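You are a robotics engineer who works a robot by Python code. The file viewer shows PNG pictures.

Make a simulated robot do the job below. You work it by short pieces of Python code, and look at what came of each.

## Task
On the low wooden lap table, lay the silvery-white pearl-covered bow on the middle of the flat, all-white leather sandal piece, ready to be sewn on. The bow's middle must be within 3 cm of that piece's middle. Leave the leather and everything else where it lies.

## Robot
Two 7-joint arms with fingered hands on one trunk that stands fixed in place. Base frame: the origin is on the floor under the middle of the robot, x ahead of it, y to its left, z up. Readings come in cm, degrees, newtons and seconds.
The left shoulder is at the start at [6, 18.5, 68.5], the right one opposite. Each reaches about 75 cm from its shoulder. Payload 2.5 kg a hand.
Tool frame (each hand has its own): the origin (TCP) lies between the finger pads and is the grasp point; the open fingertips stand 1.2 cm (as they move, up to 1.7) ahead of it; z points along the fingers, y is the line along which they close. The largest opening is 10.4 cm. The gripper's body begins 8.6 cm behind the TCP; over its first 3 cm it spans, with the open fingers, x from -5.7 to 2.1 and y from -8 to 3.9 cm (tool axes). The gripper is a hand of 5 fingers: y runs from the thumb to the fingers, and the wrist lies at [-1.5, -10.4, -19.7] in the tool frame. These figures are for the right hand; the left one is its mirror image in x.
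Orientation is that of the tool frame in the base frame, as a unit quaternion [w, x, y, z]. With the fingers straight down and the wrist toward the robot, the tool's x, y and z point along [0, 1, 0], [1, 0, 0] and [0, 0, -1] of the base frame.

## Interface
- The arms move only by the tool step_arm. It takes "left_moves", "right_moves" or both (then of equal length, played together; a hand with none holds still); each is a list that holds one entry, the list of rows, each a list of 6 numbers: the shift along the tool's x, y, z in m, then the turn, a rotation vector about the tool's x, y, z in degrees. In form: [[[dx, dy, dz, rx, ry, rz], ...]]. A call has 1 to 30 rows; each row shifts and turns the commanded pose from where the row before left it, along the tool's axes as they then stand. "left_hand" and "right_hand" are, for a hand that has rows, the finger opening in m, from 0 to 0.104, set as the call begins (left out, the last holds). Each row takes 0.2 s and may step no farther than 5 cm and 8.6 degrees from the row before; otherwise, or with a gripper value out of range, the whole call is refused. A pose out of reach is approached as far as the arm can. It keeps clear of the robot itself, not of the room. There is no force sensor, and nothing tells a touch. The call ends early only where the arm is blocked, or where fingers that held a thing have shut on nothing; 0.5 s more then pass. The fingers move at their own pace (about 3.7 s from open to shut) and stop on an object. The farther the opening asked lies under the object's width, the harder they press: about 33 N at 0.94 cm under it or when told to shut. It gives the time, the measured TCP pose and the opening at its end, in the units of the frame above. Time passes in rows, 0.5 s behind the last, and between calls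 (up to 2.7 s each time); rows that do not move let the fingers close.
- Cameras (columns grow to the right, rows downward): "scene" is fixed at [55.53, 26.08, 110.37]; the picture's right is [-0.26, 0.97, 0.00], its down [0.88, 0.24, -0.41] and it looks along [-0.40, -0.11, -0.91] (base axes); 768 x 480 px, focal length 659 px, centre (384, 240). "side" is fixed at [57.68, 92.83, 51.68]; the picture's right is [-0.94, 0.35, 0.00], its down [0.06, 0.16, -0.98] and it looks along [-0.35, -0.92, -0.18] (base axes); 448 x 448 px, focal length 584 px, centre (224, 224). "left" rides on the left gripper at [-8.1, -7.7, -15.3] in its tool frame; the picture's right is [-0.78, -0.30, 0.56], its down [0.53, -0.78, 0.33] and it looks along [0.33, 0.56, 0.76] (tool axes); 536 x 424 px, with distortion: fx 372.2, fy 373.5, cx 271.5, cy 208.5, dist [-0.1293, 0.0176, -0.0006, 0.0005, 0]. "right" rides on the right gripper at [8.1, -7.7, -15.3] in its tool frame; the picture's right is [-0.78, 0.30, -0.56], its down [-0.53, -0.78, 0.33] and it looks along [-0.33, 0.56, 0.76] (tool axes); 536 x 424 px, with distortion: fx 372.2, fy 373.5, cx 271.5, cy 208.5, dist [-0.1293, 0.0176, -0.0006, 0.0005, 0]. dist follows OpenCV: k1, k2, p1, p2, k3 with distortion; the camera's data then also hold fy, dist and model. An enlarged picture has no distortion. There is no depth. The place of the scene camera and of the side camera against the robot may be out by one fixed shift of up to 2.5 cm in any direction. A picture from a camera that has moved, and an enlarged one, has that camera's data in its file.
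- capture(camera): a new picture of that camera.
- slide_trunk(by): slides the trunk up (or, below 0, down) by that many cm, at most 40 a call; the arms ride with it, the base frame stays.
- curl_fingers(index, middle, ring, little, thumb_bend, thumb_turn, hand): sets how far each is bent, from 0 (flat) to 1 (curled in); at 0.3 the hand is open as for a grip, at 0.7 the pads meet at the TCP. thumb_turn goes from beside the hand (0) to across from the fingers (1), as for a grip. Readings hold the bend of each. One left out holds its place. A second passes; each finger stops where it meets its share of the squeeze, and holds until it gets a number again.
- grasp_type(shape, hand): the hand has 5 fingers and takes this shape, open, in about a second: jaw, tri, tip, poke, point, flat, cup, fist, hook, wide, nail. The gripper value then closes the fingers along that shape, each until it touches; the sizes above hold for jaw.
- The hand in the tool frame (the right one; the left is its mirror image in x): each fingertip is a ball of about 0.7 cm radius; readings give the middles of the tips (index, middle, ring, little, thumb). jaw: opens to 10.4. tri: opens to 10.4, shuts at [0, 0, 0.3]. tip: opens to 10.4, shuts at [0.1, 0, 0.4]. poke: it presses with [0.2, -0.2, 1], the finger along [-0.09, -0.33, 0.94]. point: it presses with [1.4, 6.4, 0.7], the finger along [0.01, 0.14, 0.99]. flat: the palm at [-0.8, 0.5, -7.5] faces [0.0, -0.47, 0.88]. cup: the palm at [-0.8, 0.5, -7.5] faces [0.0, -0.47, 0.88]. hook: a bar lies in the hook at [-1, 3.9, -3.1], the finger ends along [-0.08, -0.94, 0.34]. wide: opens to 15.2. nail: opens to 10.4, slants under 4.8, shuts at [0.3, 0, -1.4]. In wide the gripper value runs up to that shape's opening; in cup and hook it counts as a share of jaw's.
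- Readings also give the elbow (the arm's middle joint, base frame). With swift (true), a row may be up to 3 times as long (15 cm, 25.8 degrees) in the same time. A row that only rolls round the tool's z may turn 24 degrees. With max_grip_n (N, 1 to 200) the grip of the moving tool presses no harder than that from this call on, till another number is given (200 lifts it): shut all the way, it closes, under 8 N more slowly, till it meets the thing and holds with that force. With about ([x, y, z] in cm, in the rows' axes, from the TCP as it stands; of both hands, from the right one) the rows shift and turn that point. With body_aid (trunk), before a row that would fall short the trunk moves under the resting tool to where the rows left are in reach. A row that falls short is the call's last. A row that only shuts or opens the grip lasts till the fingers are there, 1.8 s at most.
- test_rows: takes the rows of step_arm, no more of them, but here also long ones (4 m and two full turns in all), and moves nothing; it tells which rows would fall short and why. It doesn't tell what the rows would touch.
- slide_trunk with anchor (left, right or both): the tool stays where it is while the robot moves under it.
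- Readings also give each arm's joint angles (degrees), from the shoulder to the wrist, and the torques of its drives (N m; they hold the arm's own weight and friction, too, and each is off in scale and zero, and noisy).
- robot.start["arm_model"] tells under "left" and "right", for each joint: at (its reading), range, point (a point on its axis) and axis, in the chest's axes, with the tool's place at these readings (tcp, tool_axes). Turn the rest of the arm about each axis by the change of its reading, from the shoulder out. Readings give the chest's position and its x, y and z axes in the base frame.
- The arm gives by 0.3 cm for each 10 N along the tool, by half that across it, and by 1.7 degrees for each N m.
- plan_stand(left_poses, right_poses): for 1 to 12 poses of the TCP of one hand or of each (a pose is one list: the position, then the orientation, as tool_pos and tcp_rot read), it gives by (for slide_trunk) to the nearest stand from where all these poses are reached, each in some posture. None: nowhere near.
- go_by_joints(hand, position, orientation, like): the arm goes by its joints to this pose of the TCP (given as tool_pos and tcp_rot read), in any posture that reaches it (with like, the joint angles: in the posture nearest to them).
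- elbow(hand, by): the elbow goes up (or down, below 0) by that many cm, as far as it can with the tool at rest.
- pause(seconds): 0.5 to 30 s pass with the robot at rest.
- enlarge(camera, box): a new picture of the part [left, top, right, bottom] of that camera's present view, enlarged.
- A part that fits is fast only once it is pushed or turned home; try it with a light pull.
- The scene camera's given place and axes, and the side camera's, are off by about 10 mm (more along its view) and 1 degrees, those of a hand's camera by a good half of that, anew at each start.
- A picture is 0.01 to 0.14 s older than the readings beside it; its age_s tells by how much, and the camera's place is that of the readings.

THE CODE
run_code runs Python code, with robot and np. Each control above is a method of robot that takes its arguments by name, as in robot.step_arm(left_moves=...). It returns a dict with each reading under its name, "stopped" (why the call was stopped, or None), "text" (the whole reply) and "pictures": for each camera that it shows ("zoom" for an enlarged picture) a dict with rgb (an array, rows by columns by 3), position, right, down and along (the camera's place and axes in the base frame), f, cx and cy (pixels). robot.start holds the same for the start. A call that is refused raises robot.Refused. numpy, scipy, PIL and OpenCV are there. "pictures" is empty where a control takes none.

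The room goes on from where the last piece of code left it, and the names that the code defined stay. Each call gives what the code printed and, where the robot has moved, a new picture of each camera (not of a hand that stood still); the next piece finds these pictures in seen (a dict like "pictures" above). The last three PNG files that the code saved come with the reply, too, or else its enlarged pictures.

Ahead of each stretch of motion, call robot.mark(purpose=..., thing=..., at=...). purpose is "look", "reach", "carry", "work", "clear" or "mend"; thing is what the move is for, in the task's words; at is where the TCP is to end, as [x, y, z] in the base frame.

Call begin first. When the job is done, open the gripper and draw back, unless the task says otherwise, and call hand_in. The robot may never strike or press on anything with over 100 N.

Request:
begin()

```text
The code runs in /workdir/runs/start0.
time_s: 0.0
left_tool_pos: [31.65, 42.36, 50.12]
left_tcp_rot: [0.0, 0.708, 0.707, -0.001]
left_finger_gap: 10.37
left_shape: jaw
left_bend: [0.3, 0.3, 0.3, 0.3, 0.3, 0.97]
left_fingertips: [[-0.64, 5.8, 0.32], [1.12, 5.88, 0.38], [2.82, 5.97, -0.07], [4.25, 5.73, -1.85], [0.03, -5.85, 0.18]]
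left_joint angles: [-35.4, 56.7, 63.0, 120.9, 75.5, -84.5, 0.5]
left_joint torques: [1.44, 6.69, 5.01, 1.24, 0.0, 0.69, 0.0]
left_elbow: [-1.22, 42.1, 56.97]
right_tool_pos: [52.8, 2.95, 47.79]
right_tcp_rot: [0.0, 0.707, 0.708, -0.001]
right_finger_gap: 10.37
right_shape: jaw
right_bend: [0.3, 0.3, 0.3, 0.3, 0.3, 0.97]
right_fingertips: [[0.56, 5.73, 0.31], [-1.14, 5.86, 0.32], [-2.78, 5.93, 0.0], [-4.25, 5.7, -1.88], [0.0, -6.0, 0.22]]
right_joint angles: [79.7, 11.8, -78.2, 85.7, 44.0, -86.4, 70.4]
right_joint torques: [10.52, 0.13, 4.49, 1.97, -0.88, 0.38, 0.0]
right_elbow: [32.8, -22.25, 64.17]
trunk travel left (down, up): [-24.0, 61.0]
chest position: [0.24, 0.13, 68.56]
chest axes: [[1.0, -0.0002, -0.0029], [0.0002, 1.0, -0.0021], [0.0029, 0.0021, 1.0]]
at 0 s; pictures: scene, right, left, side
```

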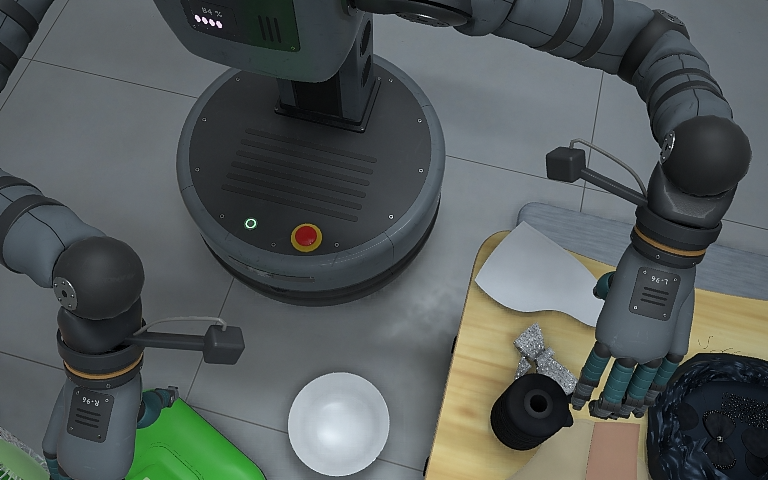

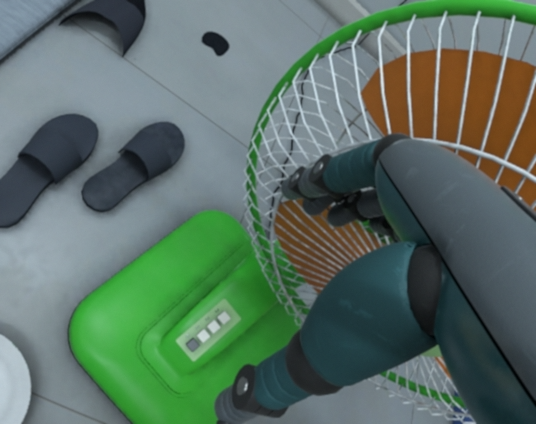

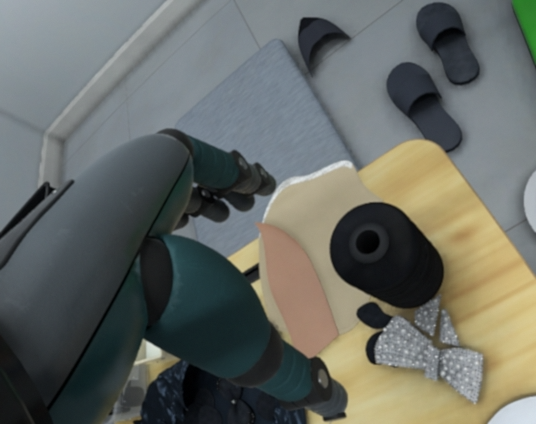

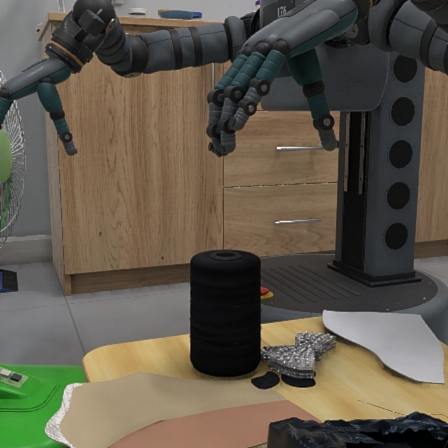

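```python
from PIL import Image
import json
S=robot.start
print(S.keys())
for k,p in S['pictures'].items():
    print(k,{a:(b if a!='rgb' else b.shape) for a,b in p.items()})
print(S['arm_model'])
z1=robot.enlarge(camera='scene',box=[450,200,690,470])
z2=robot.enlarge(camera='left',box=[330,260,530,424])
z3=robot.enlarge(camera='side',box=[230,280,448,420])
for z in (z1,z2,z3):
    for k,p in z['pictures'].items():
        print(k,{a:(b if a!='rgb' else b.shape) for a,b in p.items()})
```

```text
dict_keys(['stopped', 'text', 'time_s', 'left_tool_pos', 'left_tcp_rot', 'left_finger_gap', 'left_shape', 'left_bend', 'left_fingertips', 'left_joint angles', 'left_joint torques', 'left_elbow', 'right_tool_pos', 'right_tcp_rot', 'right_finger_gap', 'right_shape', 'right_bend', 'right_fingertips', 'right_joint angles', 'right_joint torques', 'right_elbow', 'trunk travel left (down, up)', 'chest position', 'chest axes', 'pictures', 'arm_model'])
scene {'position': array([ 55.53,  26.08, 110.37]), 'right': array([-0.2603,  0.9655,  0.    ]), 'down': array([ 0.8807,  0.2374, -0.4099]), 'along': array([-0.3958, -0.1067, -0.9121]), 'f': 659.4, 'cx': 384.0, 'cy': 240.0, 'age_s': 0.075, 'rgb': (480, 768, 3)}
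right {'position': array([45.01, 11.11, 63.05]), 'right': array([ 0.2967, -0.7767,  0.5555]), 'down': array([-0.7774, -0.5343, -0.3318]), 'along': array([ 0.5547, -0.3335, -0.7624]), 'f': 372.2, 'cx': 271.5, 'cy': 208.5, 'fy': 373.5, 'dist': array([-0.1293,  0.0176, -0.0006,  0.0005,  0.    ]), 'model': 'radial', 'age_s': 0.04, 'rgb': (424, 536, 3)}
left {'position': array([24.11, 34.26, 65.42]), 'right': array([-0.2973, -0.7766, -0.5554]), 'down': array([-0.7771,  0.5348, -0.3318]), 'along': array([ 0.5547,  0.333 , -0.7625]), 'f': 372.2, 'cx': 271.5, 'cy': 208.5, 'fy': 373.5, 'dist': array([-0.1293,  0.0176, -0.0006,  0.0005,  0.    ]), 'model': 'radial', 'age_s': 0.036, 'rgb': (424, 536, 3)}
side {'position': array([57.68, 92.83, 51.68]), 'right': array([-0.935 ,  0.3546,  0.    ]), 'down': array([ 0.0625,  0.1648, -0.9843]), 'along': array([-0.349 , -0.9204, -0.1763]), 'f': 584.0, 'cx': 224.0, 'cy': 224.0, 'age_s': 0.109, 'rgb': (448, 448, 3)}
{'left': {'at': [-35.45, 56.68, 62.99, 120.91, 75.51, -84.51, 0.48], 'range': [[-66.0, 170.0], [-23.0, 147.0], [-147.0, 147.0], [2.0, 144.0], [-164.0, 164.0], [-115.0, 115.0], [-172.0, 172.0]], 'point': [[5.8, 12.34, 0.04], [5.8, 18.36, 0.05], [3.23, 25.13, -3.57], [-1.16, 41.92, -11.32], [6.05, 43.77, -7.43], [20.79, 43.59, 1.7], [24.12, 43.6, -2.67]], 'axis': [[0.0, -1.0, -0.0021], [0.8163, 0.0012, -0.5776], [0.3173, -0.8365, 0.4467], [0.508, -0.2478, -0.8249], [-0.85, 0.0105, -0.5266], [-0.0076, -0.9999, -0.0077], [-0.6056, -0.0015, 0.7958]], 'slides': [False, False, False, False, False, False, False], 'tcp': [31.33, 42.13, -17.98], 'tool_axes': [[0.0009, 1.0, 0.0026], [1.0, -0.0009, 0.0048], [0.0048, 0.0026, -1.0]]}, 'right': {'at': [79.69, 11.78, -78.19, 85.72, 44.03, -86.38, 70.44], 'range': [[-66.0, 170.0], [-23.0, 147.0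], [-147.0, 147.0], [2.0, 144.0], [-164.0, 164.0], [-115.0, 115.0], [-172.0, 172.0]], 'point': [[5.8, -12.62, -0.01], [5.8, -18.64, -0.03], [13.61, -20.29, -1.43], [32.29, -22.23, -4.36], [36.65, -15.11, -3.46], [41.93, 1.19, -0.78], [45.25, 1.21, -5.16]], 'axis': [[0.0, -1.0, -0.0021], [-0.1762, 0.0021, -0.9844], [0.9636, -0.2038, -0.1729], [0.1313, -0.2024, 0.9704], [0.304, 0.94, 0.1549], [0.7502, -0.3364, 0.5692], [0.6052, 0.0027, -0.7961]], 'slides': [False, False, False, False, False, False, False], 'tcp': [52.45, 2.76, -20.45], 'tool_axes': [[-0.0002, 1.0, 0.0033], [1.0, 0.0002, 0.0042], [0.0042, 0.0033, -1.0]]}}
zoom {'position': array([ 55.53,  26.08, 110.37]), 'right': array([-0.2603,  0.9655,  0.    ]), 'down': array([ 0.8807,  0.2374, -0.4099]), 'along': array([-0.3958, -0.1067, -0.9121]), 'f': 1172.3, 'cx': 85.3, 'cy': 71.1, 'age_s': 0.075, 'rgb': (480, 768, 3)}
zoom {'position': array([24.11, 34.26, 65.42]), 'right': array([-0.2973, -0.7766, -0.5554]), 'down': array([-0.7771,  0.5348, -0.3318]), 'along': array([ 0.5547,  0.333 , -0.7625]), 'f': 818.4, 'cx': -117.9, 'cy': -113.6, 'age_s': 0.036, 'rgb': (421, 536, 3)}
zoom {'position': array([57.68, 92.83, 51.68]), 'right': array([-0.935 ,  0.3546,  0.    ]), 'down': array([ 0.0625,  0.1648, -0.9843]), 'along': array([-0.349 , -0.9204, -0.1763]), 'f': 1200.1, 'cx': -12.3, 'cy': -12.3, 'age_s': 0.109, 'rgb': (448, 448, 3)}
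at 0 s; pictures: 002_zoom.png, 003_zoom.png, 004_zoom.png
```

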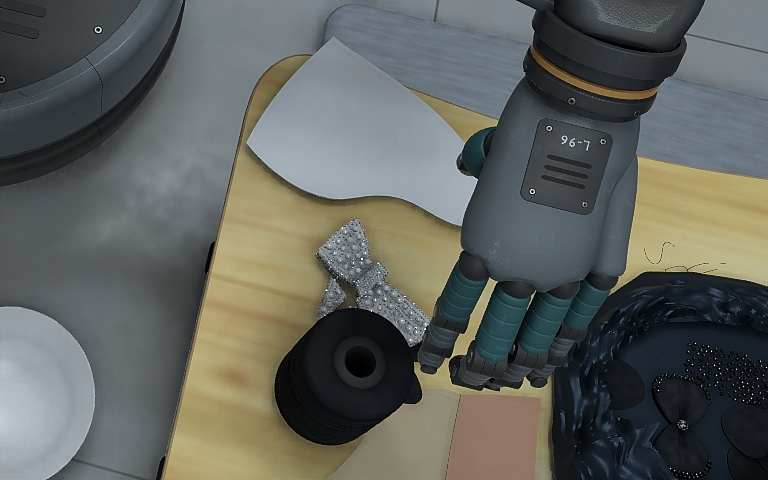

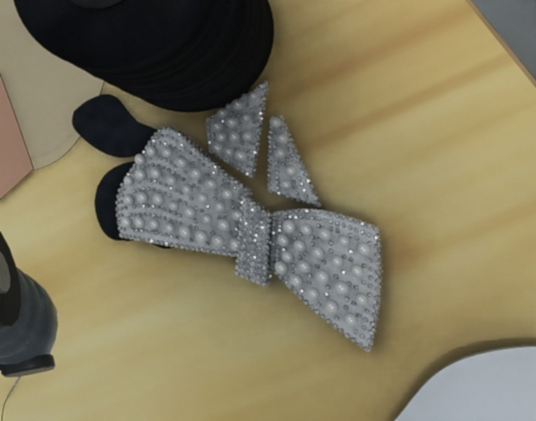

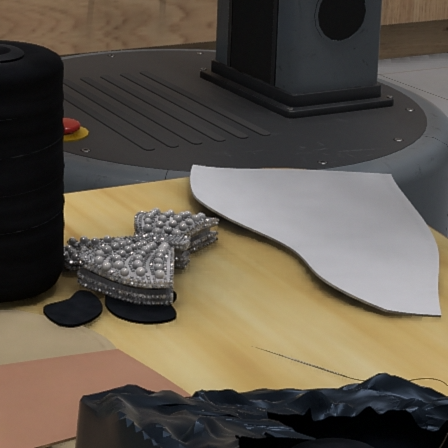

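```python
Z={}
Z['s']=robot.enlarge(camera='scene',box=[490,315,610,405])['pictures']['zoom']
Z['d']=robot.enlarge(camera='side',box=[245,315,345,400])['pictures']['zoom']
Z['l']=robot.enlarge(camera='left',box=[350,285,500,415])['pictures']['zoom']
Z['s0']=z1['pictures']['zoom'];Z['l0']=z2['pictures']['zoom'];Z['d0']=z3['pictures']['zoom']
for k in 'sdl':
    p=Z[k]; print(p['f'],p['cx'],p['cy'],p['rgb'].shape)
    im=Image.fromarray(p['rgb']); im.resize((im.width*2,im.height*2),Image.LANCZOS).save(f'z_{k}.png')
```

```text
3516.8 -501.3 -400.0 (480, 768, 3)
2616.3 -94.1 -374.1 (448, 448, 3)
1040.1 -195.9 -215.5 (421, 536, 3)
at 0 s; pictures: z_s.png, z_d.png, z_l.png
```

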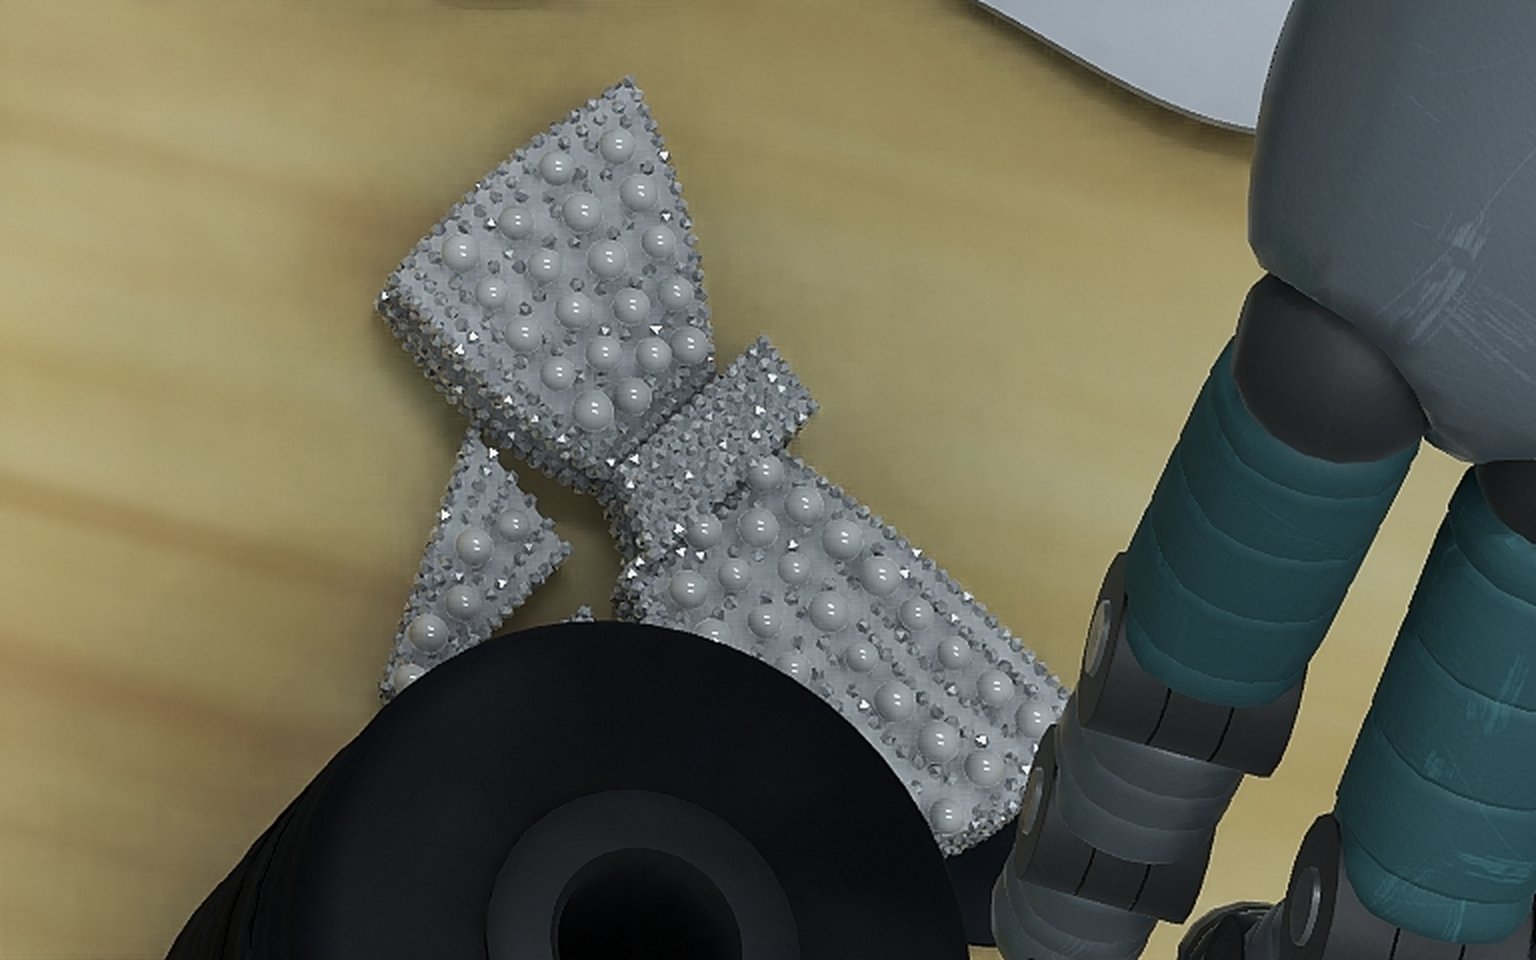

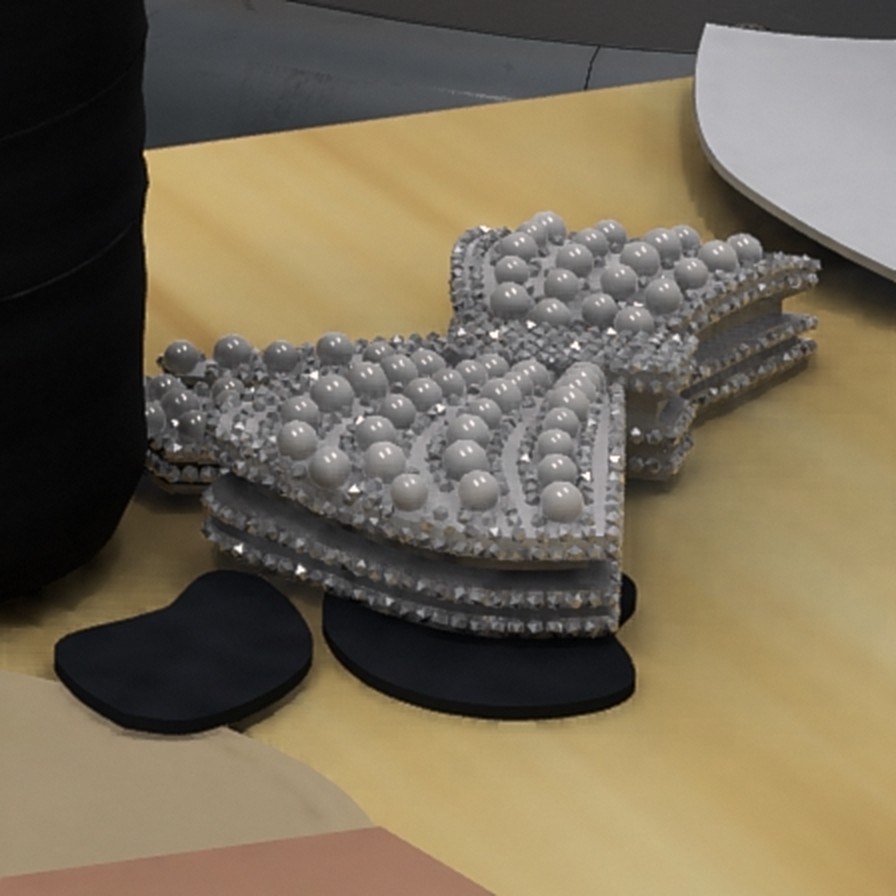

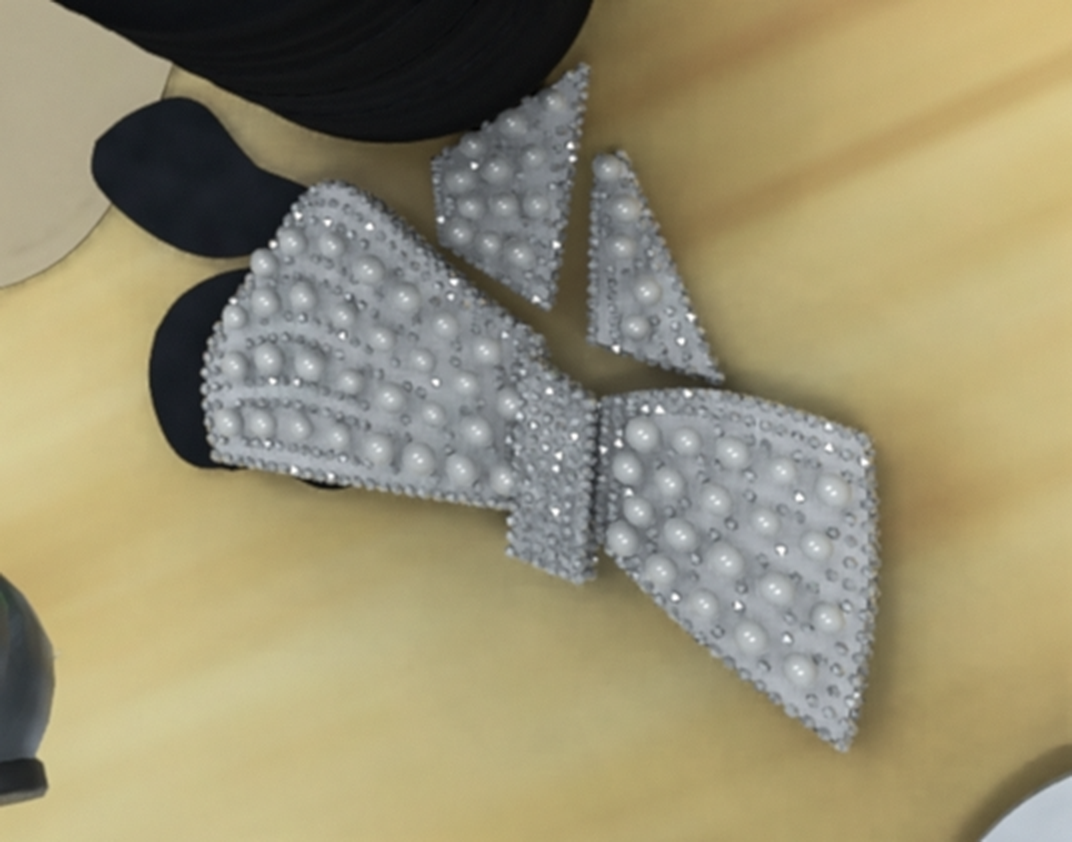

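```python
import cv2
from scipy.spatial.transform import Rotation as Rot
def ray(p,u,v):
    if 'dist' in p and p['dist'] is not None:
        K=np.array([[p['f'],0,p['cx']],[0,p.get('fy',p['f']),p['cy']],[0,0,1]])
        x,y=cv2.undistortPoints(np.array([[[u,v]]],float),K,np.array(p['dist']))[0,0]
    else:
        x=(u-p['cx'])/p['f'];y=(v-p['cy'])/p.get('fy',p['f'])
    d=p['right']*x+p['down']*y+p['along']
    return np.array(p['position'],float),d/np.linalg.norm(d)
def tri(rs):
    A=np.zeros((3,3));b=np.zeros(3)
    for o,d in rs:
        M=np.eye(3)-np.outer(d,d);A+=M;b+=M@o
    X=np.linalg.solve(A,b)
    return X,[np.linalg.norm(np.cross(X-o,d)) for o,d in rs]
def onz(p,u,v,z):
    o,d=ray(p,u,v);return o+d*(z-o[2])/d[2]
def proj(p,X):
    q=np.array(X)-p['position'];x=q@p['right']/(q@p['along']);y=q@p['down']/(q@p['along'])
    if 'dist' in p:
        k1,k2,p1,p2,k3=p['dist'];r2=x*x+y*y;s=1+k1*r2+k2*r2*r2
        x,y=x*s+2*p1*x*y+p2*(r2+2*x*x),y*s+p1*(r2+2*y*y)+2*p2*x*y
    return np.array([p['cx']+p['f']*x,p['cy']+p.get('fy',p['f'])*y])
pts={'A':dict(s=(628,80),l=(845,746),d=(818,264)),
'B':dict(s=(383,295),l=(868,437),d=(480,232)),
'C1':dict(s=(762,340),l=(590,580),d=(695,340)),
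'C2':dict(s=(817,405),l=(510,552),d=(685,372)),
'D':dict(l=(213,460),d=(618,545)),
'E':dict(s=(950,852),l=(325,185),d=(215,425)),
'T1':dict(s=(570,548),l=(590,342)),
'T2':dict(s=(475,430),l=(720,378)),
'pA':dict(s=(617,146),l=(800,669),d=(744,249)),
'pB':dict(s=(459,251),l=(832,490),d=(545,228)),
'pD':dict(s=(1033,720),l=(228,424),d=(562,501)),
}
for n,o in pts.items():
    rs={k:ray(Z[k],v[0]/2,v[1]/2) for k,v in o.items()}
    X,e=tri(list(rs.values()))
    out=f"{n} {X.round(2)} {np.round(e,2)}"
    for a,b in ('sl','sd','ld'):
        if a in rs and b in rs:
            X,e=tri([rs[a],rs[b]]);out+=f" | {a}{b} {X.round(1)} {e[0]*2:.2f}"
    print(out)
Z['sh']=robot.enlarge(camera='scene',box=[555,255,705,430])['pictures']['zoom']
Z['dh']=robot.enlarge(camera='side',box=[195,20,355,180])['pictures']['zoom']
Z['dr']=robot.enlarge(camera='side',box=[0,60,120,180])['pictures']['zoom']
def Rq(q): return Rot.from_quat([q[1],q[2],q[3],q[0]]).as_matrix()
from PIL import ImageDraw
def tipsw(r,h='left'):
    return np.array(r[h+'_tool_pos'])+np.array(r[h+'_fingertips'])@Rq(r[h+'_tcp_rot']).T
for k in ('sh','dh','dr'):
    p=Z[k];im=Image.fromarray(p['rgb']); im=im.resize((im.width*2,im.height*2),Image.LANCZOS);d=ImageDraw.Draw(im)
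    for h in ('left','right'):
      for t in tipsw(S,h):
        u,v=proj(p,t)*2; r=0.7*p['f']*2/((t-p['position'])@p['along'])
        d.ellipse([u-r,v-r,u+r,v+r],outline='red'); print(k,h,t.round(1),round(u),round(v))
    im.save(k+'.png')
```

```text
A [23.8  39.07 27.09] [1.73 1.58 0.52] | sl [21.7 40.7 16.2] 0.51 | sd [24.9 39.1 27.5] 1.85 | ld [22.9 39.  27.5] 1.48
B [27.23 36.58 26.99] [1.73 1.59 0.62] | sl [26.1 37.6 17.6] 0.04 | sd [28.3 36.7 27.5] 1.87 | ld [26.3 36.5 27.5] 1.55
C1 [26.76 41.15 27.25] [1.65 1.52 0.55] | sl [25.6 42.8 18.4] 0.79 | sd [27.8 41.2 27.7] 1.78 | ld [25.9 41.1 27.7] 1.46
C2 [27.43 42.   27.27] [1.63 1.47 0.55] | sl [26.5 43.7 19.2] 1.03 | sd [28.4 41.9 27.7] 1.81 | ld [26.6 42.  27.7] 1.39
D [29.58 45.81 27.61] [0.76 0.76] | ld [29.6 45.8 27.6] 1.53
E [33.34 42.88 27.95] [1.26 1.42 0.68] | sl [33.  44.  23.4] 1.57 | sd [34.4 43.6 28.9] 0.12 | ld [32.7 41.9 27.9] 1.44
T1 [29.19 40.66 18.89] [0.29 0.29] | sl [29.2 40.7 18.9] 0.59
T2 [27.8  39.1  18.34] [0.15 0.15] | sl [27.8 39.1 18.3] 0.29
pA [24.82 39.03 27.4 ] [1.69 1.56 0.53] | sl [23.1 40.5 17.3] 0.52 | sd [25.9 39.1 27.8] 1.80 | ld [24.  39.  27.9] 1.50
pB [26.68 37.37 27.3 ] [1.61 1.52 0.57] | sl [25.5 38.4 18.4] 0.25 | sd [27.7 37.4 27.8] 1.70 | ld [25.9 37.3 27.8] 1.52
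pD [30.71 45.13 27.45] [1.54 1.49 0.54] | sl [30.3 46.8 21.2] 1.54 | sd [31.6 44.9 27.8] 1.66 | ld [29.9 45.2 27.9] 1.53
sh left [37.4 41.7 49.8] 608 669
sh left [37.5 43.5 49.7] 712 702
sh left [37.6 45.2 50.2] 823 728
sh left [37.4 46.6 52. ] 953 715
sh left [25.8 42.4 49.9] 734 54
sh right [58.5  3.5 47.5] -1964 1342
sh right [58.7  1.8 47.5] -2064 1321
sh right [58.7  0.2 47.8] -2166 1296
sh right [58.5 -1.3 49.7] -2293 1248
sh right [46.8  2.9 47.6] -1719 636
dh left [37.4 41.7 49.8] 210 672
dh left [37.5 43.5 49.7] 245 679
dh left [37.6 45.2 50.2] 281 654
dh left [37.4 46.6 52. ] 333 538
dh left [25.8 42.4 49.9] 837 656
dh right [58.5  3.5 47.5] -1122 726
dh right [58.7  1.8 47.5] -1127 723
dh right [58.7  0.2 47.8] -1131 708
dh right [58.5 -1.3 49.7] -1126 634
dh right [46.8  2.9 47.6] -651 713
dr left [37.4 41.7 49.8] 1736 597
dr left [37.5 43.5 49.7] 1783 607
dr left [37.6 45.2 50.2] 1831 574
dr left [37.4 46.6 52. ] 1900 419
dr left [25.8 42.4 49.9] 2571 576
dr right [58.5  3.5 47.5] -40 669
dr right [58.7  1.8 47.5] -47 666
dr right [58.7  0.2 47.8] -51 645
dr right [58.5 -1.3 49.7] -45 547
dr right [46.8  2.9 47.6] 588 652
at 0 s; pictures: sh.png, dh.png, dr.png
```

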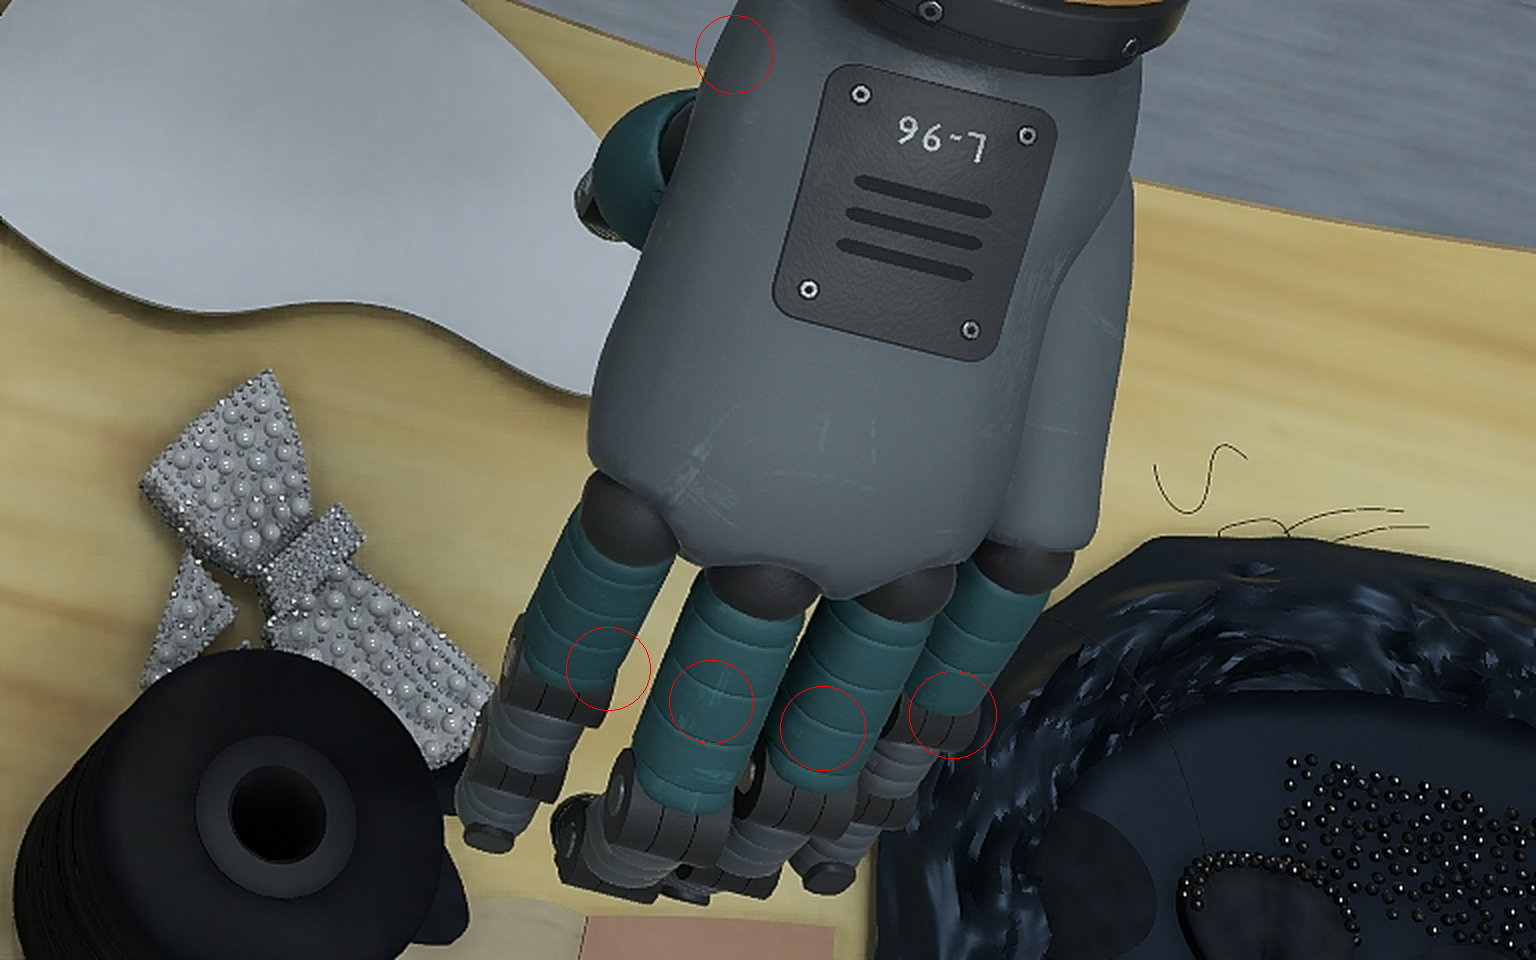

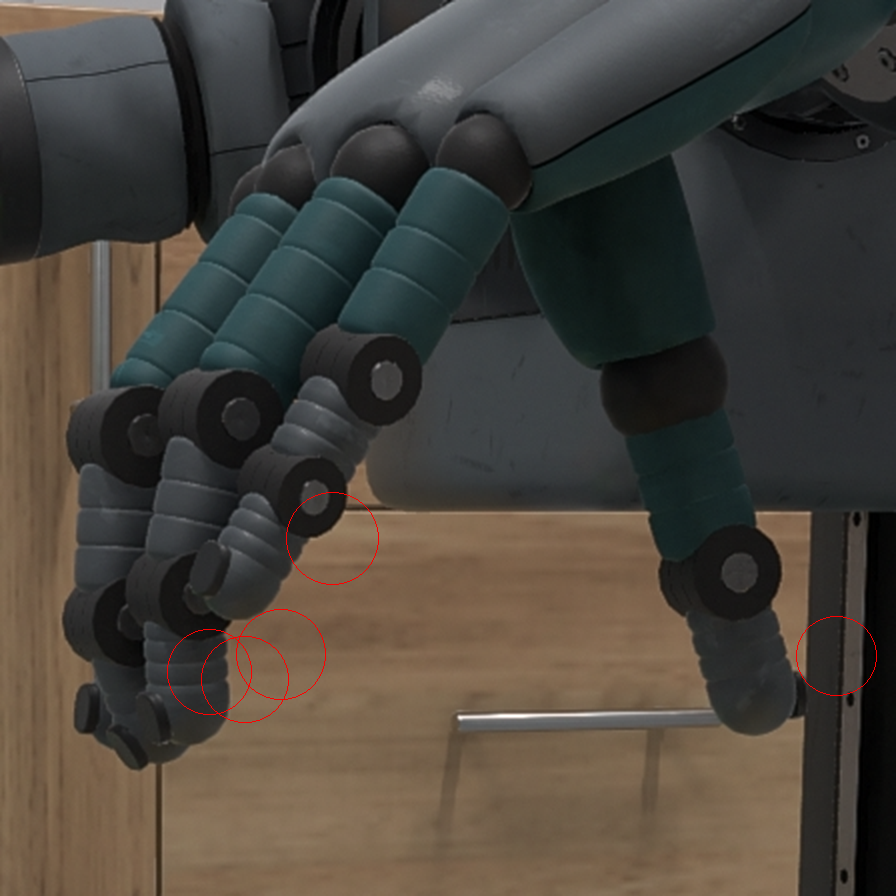

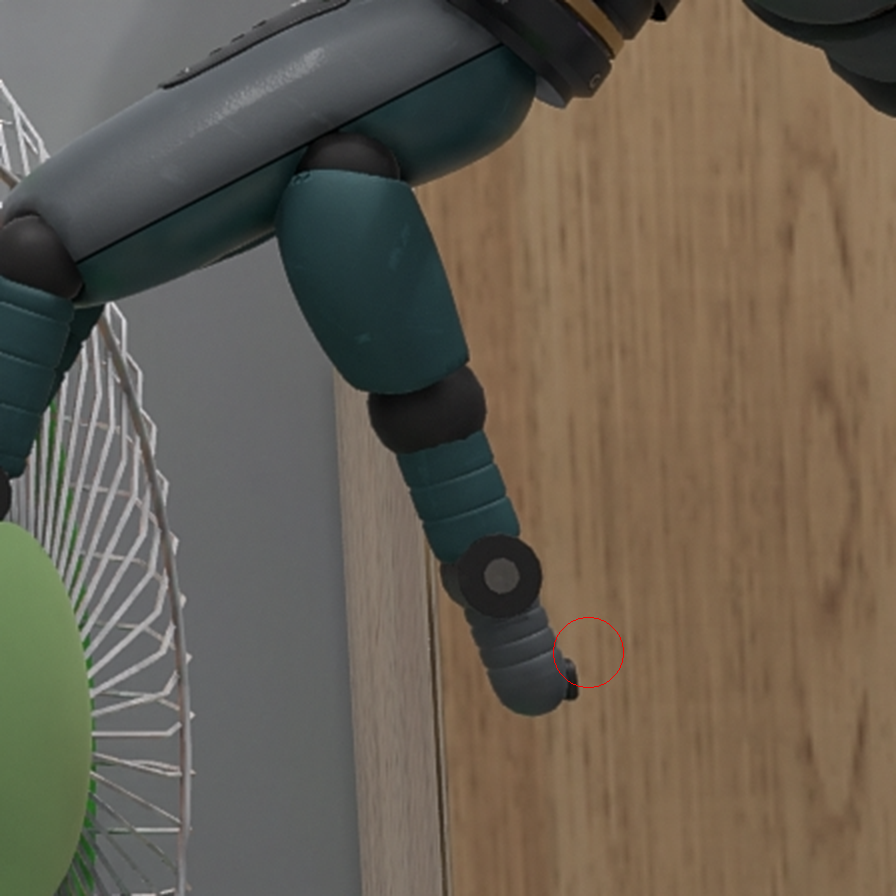

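```python
def sv(k,name=None,s=2,marks=None):
    p=Z[k];im=Image.fromarray(p['rgb']); im=im.resize((im.width*s,im.height*s),Image.LANCZOS);d=ImageDraw.Draw(im)
    if marks is not None:
      for t in marks:
        u,v=proj(p,t)*s; r=0.7*p['f']*s/((t-p['position'])@p['along'])
        d.ellipse([u-r,v-r,u+r,v+r],outline='red'); print(k,np.round(t,1),round(u),round(v))
    im.save((name or k)+'.png')
Z['lt']=robot.enlarge(camera='left',box=[180,130,540,424])['pictures']['zoom']
sv('lt',marks=tipsw(S))
Z['ds']=robot.enlarge(camera='side',box=[40,230,290,448])['pictures']['zoom'];sv('ds')
sv('s0')
```

```text
Traceback (most recent call last):
  File "code4", line 9, in <module>
    Z['lt']=robot.enlarge(camera='left',box=[180,130,540,424])['pictures']['zoom']
            ~~~~~~~~~~~~~^^^^^^^^^^^^^^^^^^^^^^^^^^^^^^^^^^^^^
Refused: 540 is not a number from 0 to 536
at 0 s; pictures: none, as the robot has not moved
```

```python
Z['lt']=robot.enlarge(camera='left',box=[180,130,536,424])['pictures']['zoom']
sv('lt',marks=tipsw(S))
Z['ds']=robot.enlarge(camera='side',box=[40,230,290,448])['pictures']['zoom'];sv('ds')
sv('s0')
```

```text
lt [37.4 41.7 49.8] 228 164
lt [37.5 43.5 49.7] 172 204
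lt [37.6 45.2 50.2] 106 233
lt [37.4 46.6 52. ] 9 249
lt [25.8 42.4 49.9] 385 721
at 0 s; pictures: lt.png, ds.png, s0.png
```

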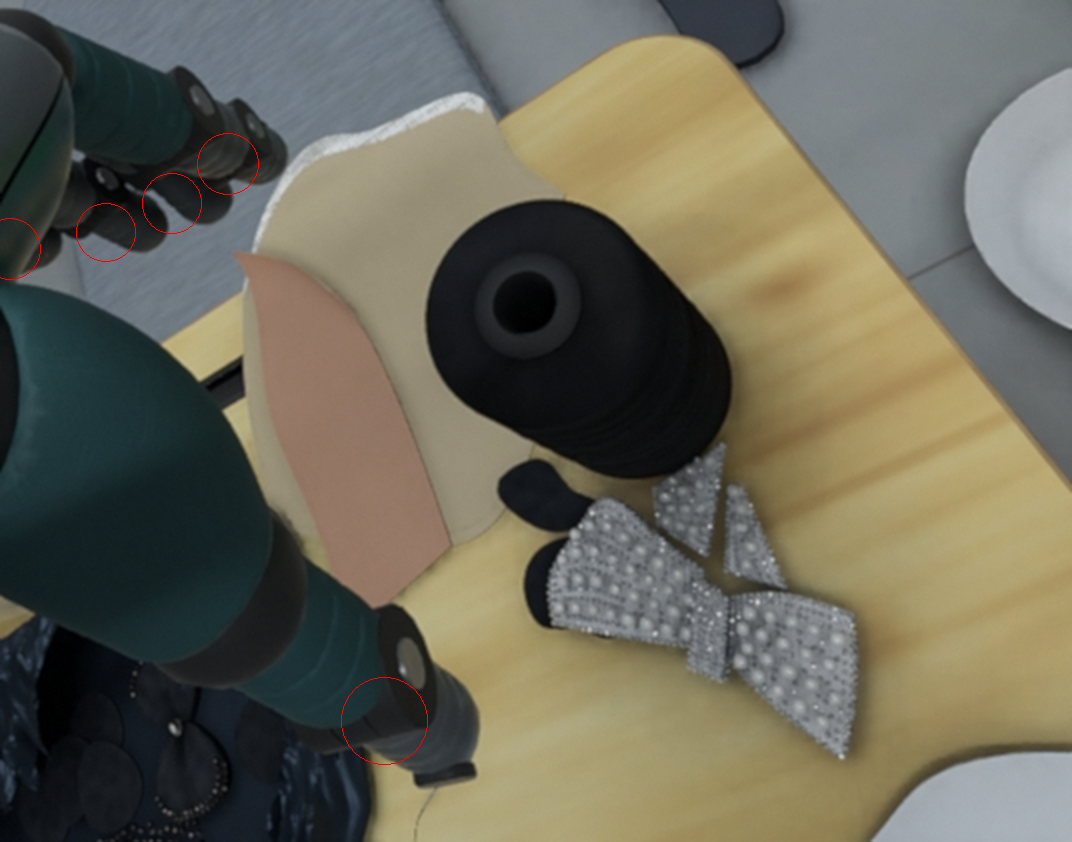

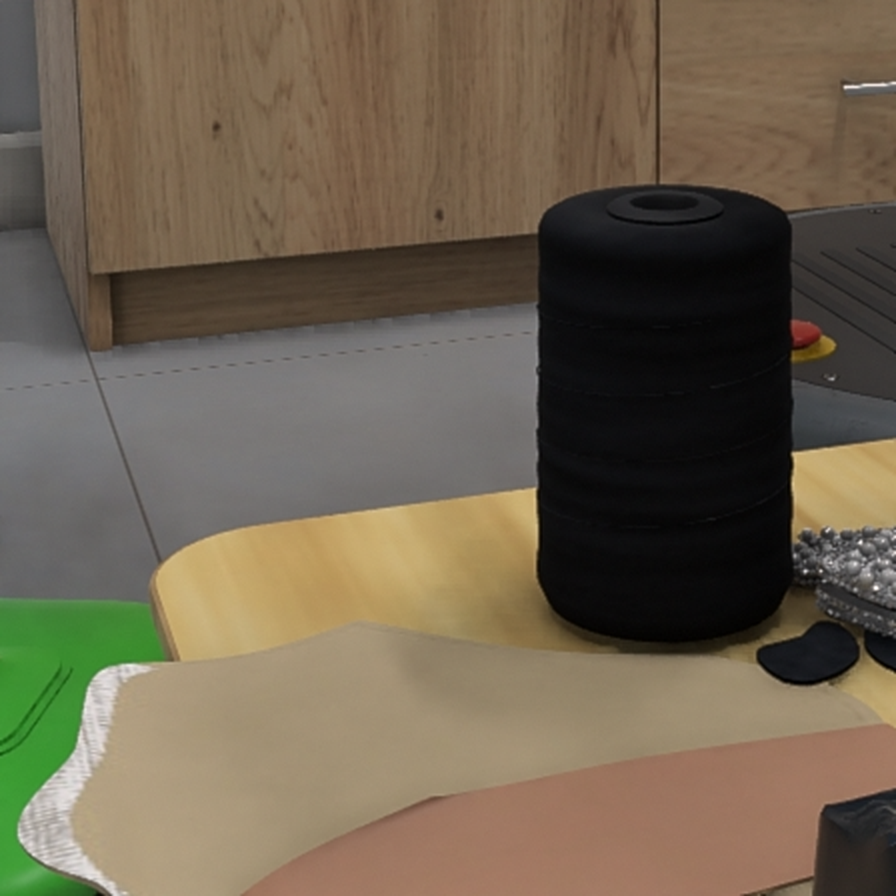

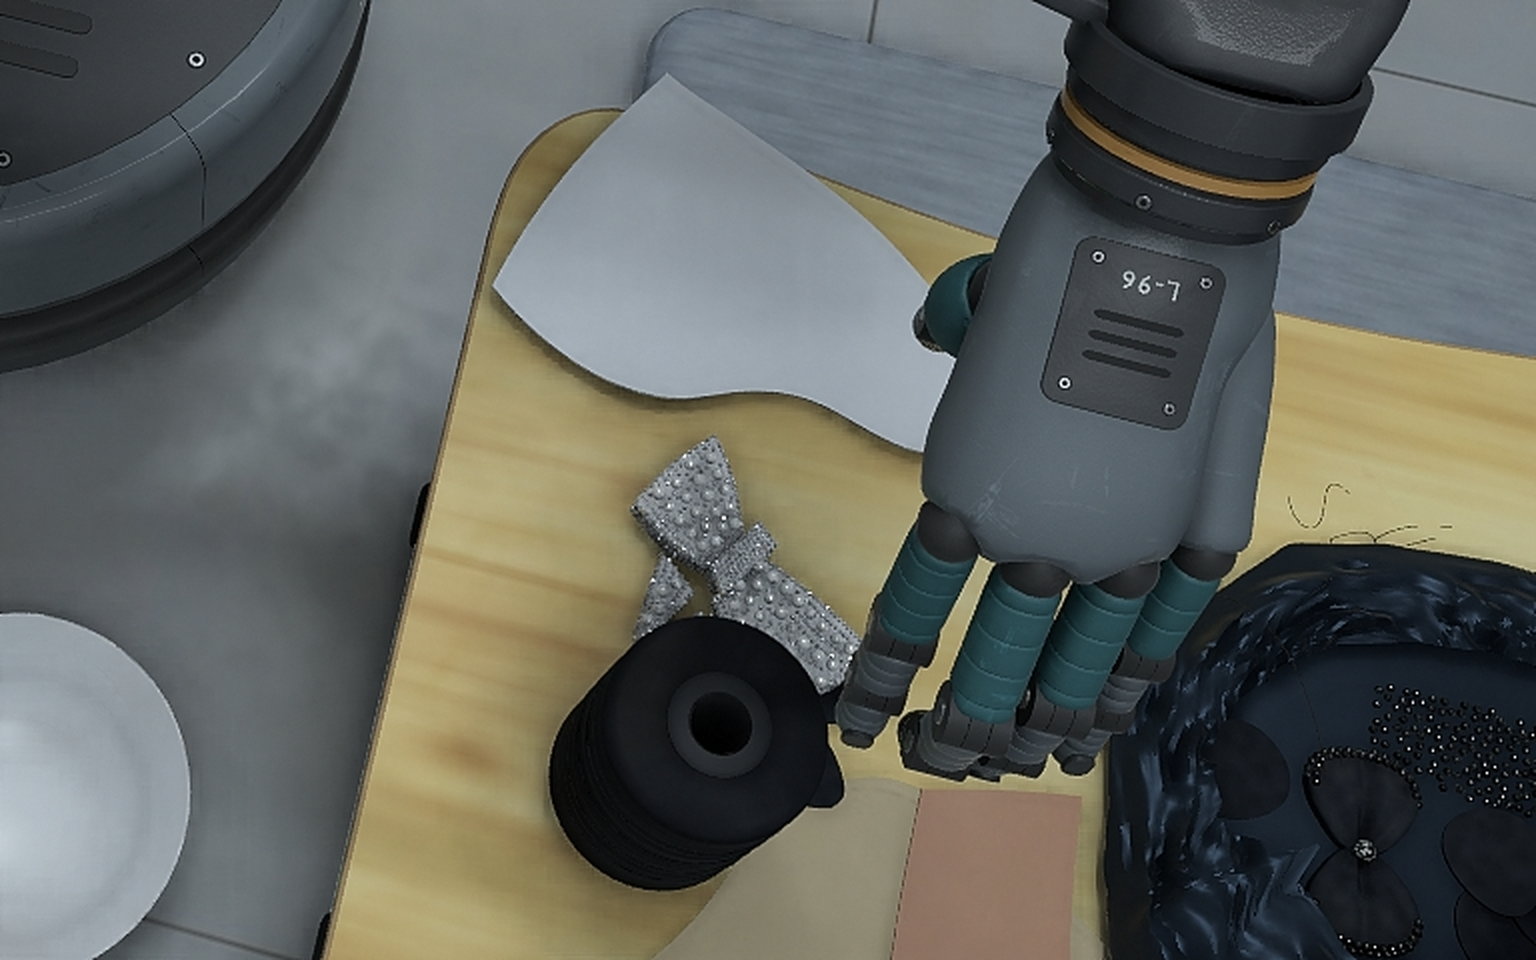

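```python
from scipy.optimize import least_squares
camof={'s':'S','s0':'S','sh':'S','d':'D','d0':'D','dh':'D','dr':'D','ds':'D','l':'L','l0':'L','lt':'L'}
def corr(p,c,x):
    i={'S':0,'D':6,'L':12}[c]
    R=np.array([p['right'],p['down'],p['along']]).T
    q=dict(p);q['position']=p['position']+R@x[i:i+3]+(x[18:21] if c!='L' else 0)
    R2=R@Rot.from_rotvec(np.radians(x[i+3:i+6])).as_matrix()
    q['right'],q['down'],q['along']=R2.T
    return q
obs={n:dict(o) for n,o in pts.items() if n not in('E','B')}
obs['B']=dict(s=(383,295),l=(868,437))
obs.update({'spool':dict(s0=(720,723),lt=(526,302),ds=(665,203)),
'pink1':dict(s0=(921,789),lt=(452,546),d=(380,828)),
'pinktip':dict(lt=(235,253),ds=(435,797)),
'L1':dict(s0=(493,287),d=(706,24)),
'L2':dict(s0=(667,73),d0=(782,348)),
})
tl=tipsw(S);tr=tipsw(S,'right')
known=[('sh',tl[0],(497,805)),('sh',tl[3],(828,853)),('sh',tl[1],(592,835)),('dh',tl[3],(238,575)),('dh',tl[2],(187,700)),('dh',tl[4],(752,692)),('dr',tr[4],(530,680)),
('lt',tl[0],(258,155)),('lt',tl[1],(203,195)),('lt',tl[2],(138,222)),('lt',tl[4],(436,722))]
def bundle(verbose=True):
    names=list(obs)
    X0=[tri([ray(Z[k],v[0]/2,v[1]/2) for k,v in obs[n].items()])[0] for n in names]
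    def res(x,show=False):
        C={k:corr(Z[k],c,x) for k,c in camof.items()}
        r=[]
        for j,n in enumerate(names):
            X=x[21+3*j:24+3*j]
            ee=[]
            for k,v in obs[n].items():
                p=C[k];dep=(X-p['position'])@p['along']
                e=(proj(p,X)-np.array(v)/2)*dep/p['f'];r+=list(e/0.06);ee.append((k,round(float(np.linalg.norm(e)),2)))
            if show:print(n,X.round(2),ee)
        for k,X,v in known:
            p=C[k];dep=(X-p['position'])@p['along']
            e=(proj(p,X)-np.array(v)/2)*dep/p['f'];r+=list(e/0.15)
            if show:print('known',k,e.round(2))
        r+=list(x[:21]/np.array([.7,.7,1.2,.7,.7,.7]*2+[.4,.4,.5,.4,.4,.4]+[1.3]*3))
        return np.array(r)
    sol=least_squares(res,np.r_[np.zeros(21),np.ravel(X0)])
    if verbose:res(sol.x,True);print(sol.x[:21].round(2),sol.cost)
    cov=np.linalg.inv(sol.jac.T@sol.jac);print('sd first pt',np.sqrt(np.diag(cov))[21:24])
    return sol.x[:21],{n:sol.x[21+3*j:24+3*j] for j,n in enumerate(names)}
cal,P=bundle()
```

```text
A [22.7  39.77 26.77] [('s', 0.04), ('l', 0.12), ('d', 0.09)]
C1 [25.72 41.85 27.15] [('s', 0.07), ('l', 0.07), ('d', 0.0)]
C2 [26.4  42.69 27.21] [('s', 0.01), ('l', 0.04), ('d', 0.03)]
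D [29.28 46.39 27.19] [('l', 0.16), ('d', 0.17)]
T1 [28.76 40.15 26.58] [('s', 0.03), ('l', 0.03)]
T2 [27.63 38.7  26.73] [('s', 0.01), ('l', 0.01)]
pA [23.76 39.73 27.19] [('s', 0.06), ('l', 0.09), ('d', 0.05)]
pB [25.69 38.06 27.23] [('s', 0.12), ('l', 0.07), ('d', 0.04)]
pD [29.67 45.79 27.55] [('s', 0.03), ('l', 0.18), ('d', 0.17)]
B [26.23 37.28 26.78] [('s', 0.01), ('l', 0.01)]
spool [36.14 39.95 38.68] [('s0', 0.07), ('lt', 0.18), ('ds', 0.15)]
pink1 [33.65 49.26 26.1 ] [('s0', 0.06), ('lt', 0.38), ('d', 0.38)]
pinktip [48.   52.98 29.88] [('lt', 0.54), ('ds', 0.55)]
L1 [18.62 30.41 26.17] [('s0', 0.01), ('d', 0.01)]
L2 [ 6.92 35.56 25.19] [('s0', 0.12), ('d0', 0.12)]
known sh [ 0.   -0.16]
known sh [-0.04 -0.16]
known sh [ 0.09 -0.13]
known dh [-0.05  0.71]
known dh [0.06 0.43]
known dh [-0.43 -0.15]
known dr [-0.24 -0.18]
known lt [-0.04 -0.24]
known lt [-0.23 -0.22]
known lt [-0.4  -0.17]
known lt [-0.07  0.67]
[ 0.64 -0.88  0.31  0.17 -0.72  0.44 -0.67 -0.53 -1.06 -2.54  0.55  2.15
 -1.04 -0.17  1.72 -1.4   1.14 -1.69 -0.9   1.39  2.93] 251.0292580132851
sd first pt [0.16149021 0.15805973 0.23700894]
at 0 s; pictures: none, as the robot has not moved
```

```python
obs.pop('pinktip')
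cal,P=bundle()
```

```text
A [22.76 40.06 28.52] [('s', 0.01), ('l', 0.0), ('d', 0.01)]
C1 [25.68 42.12 28.7 ] [('s', 0.06), ('l', 0.06), ('d', 0.02)]
C2 [26.35 42.95 28.73] [('s', 0.01), ('l', 0.05), ('d', 0.06)]
D [29.21 46.67 28.59] [('l', 0.01), ('d', 0.01)]
T1 [28.65 40.46 27.88] [('s', 0.01), ('l', 0.01)]
T2 [27.49 39.06 27.88] [('s', 0.02), ('l', 0.02)]
pA [23.77 40.02 28.84] [('s', 0.01), ('l', 0.01), ('d', 0.01)]
pB [25.62 38.37 28.77] [('s', 0.02), ('l', 0.04), ('d', 0.04)]
pD [29.57 46.05 28.9 ] [('s', 0.03), ('l', 0.04), ('d', 0.01)]
B [26.07 37.68 27.8 ] [('s', 0.0), ('l', 0.0)]
spool [35.93 40.07 38.98] [('s0', 0.02), ('lt', 0.01), ('ds', 0.01)]
pink1 [33.48 49.55 27.44] [('s0', 0.02), ('lt', 0.01), ('d', 0.02)]
L1 [19.   30.83 28.27] [('s0', 0.0), ('d', 0.0)]
L2 [ 7.9  35.77 27.96] [('s0', 0.0), ('d0', 0.0)]
known sh [-0.03 -0.02]
known sh [-0.05 -0.02]
known sh [0.06 0.02]
known dh [-0.05  0.1 ]
known dh [-0.01 -0.06]
known dh [0.04 0.03]
known dr [-0.05 -0.02]
known lt [ 0.04 -0.02]
known lt [-0.03  0.  ]
known lt [-0.09  0.06]
known lt [-0.06  0.04]
[-0.07 -0.39 -1.41  0.62  0.61 -0.19  0.33  0.32 -0.13 -0.09 -0.31 -0.17
 -0.66  0.26  0.46  0.18 -0.18 -0.14 -1.41  0.35  1.01] 9.463956797036603
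sd first pt [0.15356678 0.15204813 0.23554487]
at 0 s; pictures: none, as the robot has not moved
```

```python
C={k:corr(Z[k],c,cal) for k,c in camof.items()}
def ortho(p,z,xr,yr,s=40,name=None,extra=None):
    # picture: right = +y, down = +x
    xs=np.arange(xr[0],xr[1],1/s);ys=np.arange(yr[0],yr[1],1/s)
    Y,X=np.meshgrid(ys,xs);Q=np.stack([X,Y,np.full_like(X,z)],-1)-p['position']
    dep=Q@p['along'];x=Q@p['right']/dep;y=Q@p['down']/dep
    if 'dist' in p:
        k1,k2,p1,p2,k3=p['dist'];r2=x*x+y*y;sc=1+k1*r2+k2*r2*r2;x=x*sc;y=y*sc
    u=p['cx']+p['f']*x;v=p['cy']+p.get('fy',p['f'])*y
    im=Image.fromarray(cv2.remap(p['rgb'],u.astype('f'),v.astype('f'),cv2.INTER_CUBIC));d=ImageDraw.Draw(im,'RGBA')
    for a in range(int(xr[0]),int(xr[1])+1,2):
        d.line([0,(a-xr[0])*s,im.width,(a-xr[0])*s],fill=(0,255,255,60));d.text((2,(a-xr[0])*s),str(a),fill='red')
    for b in range(int(yr[0]),int(yr[1])+1,2):
        d.line([(b-yr[0])*s,0,(b-yr[0])*s,im.height],fill=(0,255,255,60));d.text(((b-yr[0])*s+2,12),str(b),fill='red')
    for (e,r,col) in (extra or []):
        u,v=(e[1]-yr[0])*s,(e[0]-xr[0])*s;d.ellipse([u-r*s,v-r*s,u+r*s,v+r*s],outline=col,width=2)
    if name: im.save(name)
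    return im
ortho(C['l0'],28.4,(18,42),(32,54),name='o1.png',extra=[(P['spool'],3.5,'red')])
a=ortho(C['s0'],27.7,(4,32),(26,56),s=25);b=ortho(C['d0'],27.7,(4,32),(26,56),s=25)
im=Image.new('RGB',(a.width*2,a.height));im.paste(a,(0,0));im.paste(b,(a.width,0));im.save('o2.png')
# spool radius, bottom
p=C['ds'];dep=(P['spool']-p['position'])@p['along'];print('spool r',(792-538)/4*dep/p['f'])
# bow bottom at corner D and A
def z_at(p,u,v,xy):
    o,d=ray(p,u,v);t=((np.array(xy[:2])-o[:2])@d[:2])/(d[:2]@d[:2]);return (o+t*d).round(2)
print('D bottom',z_at(C['d'],615/2,637/2,P['D']),'A bottom',z_at(C['d'],812/2,360/2,P['A']),'C2 bottom',z_at(C['d'],675/2,480/2,P['C2']))
```

```text
spool r 3.551777928081702
D bottom [29.23 46.66 27.52] A bottom [22.78 40.05 27.26] C2 bottom [26.37 42.94 27.39]
at 0 s; pictures: o1.png, o2.png
```

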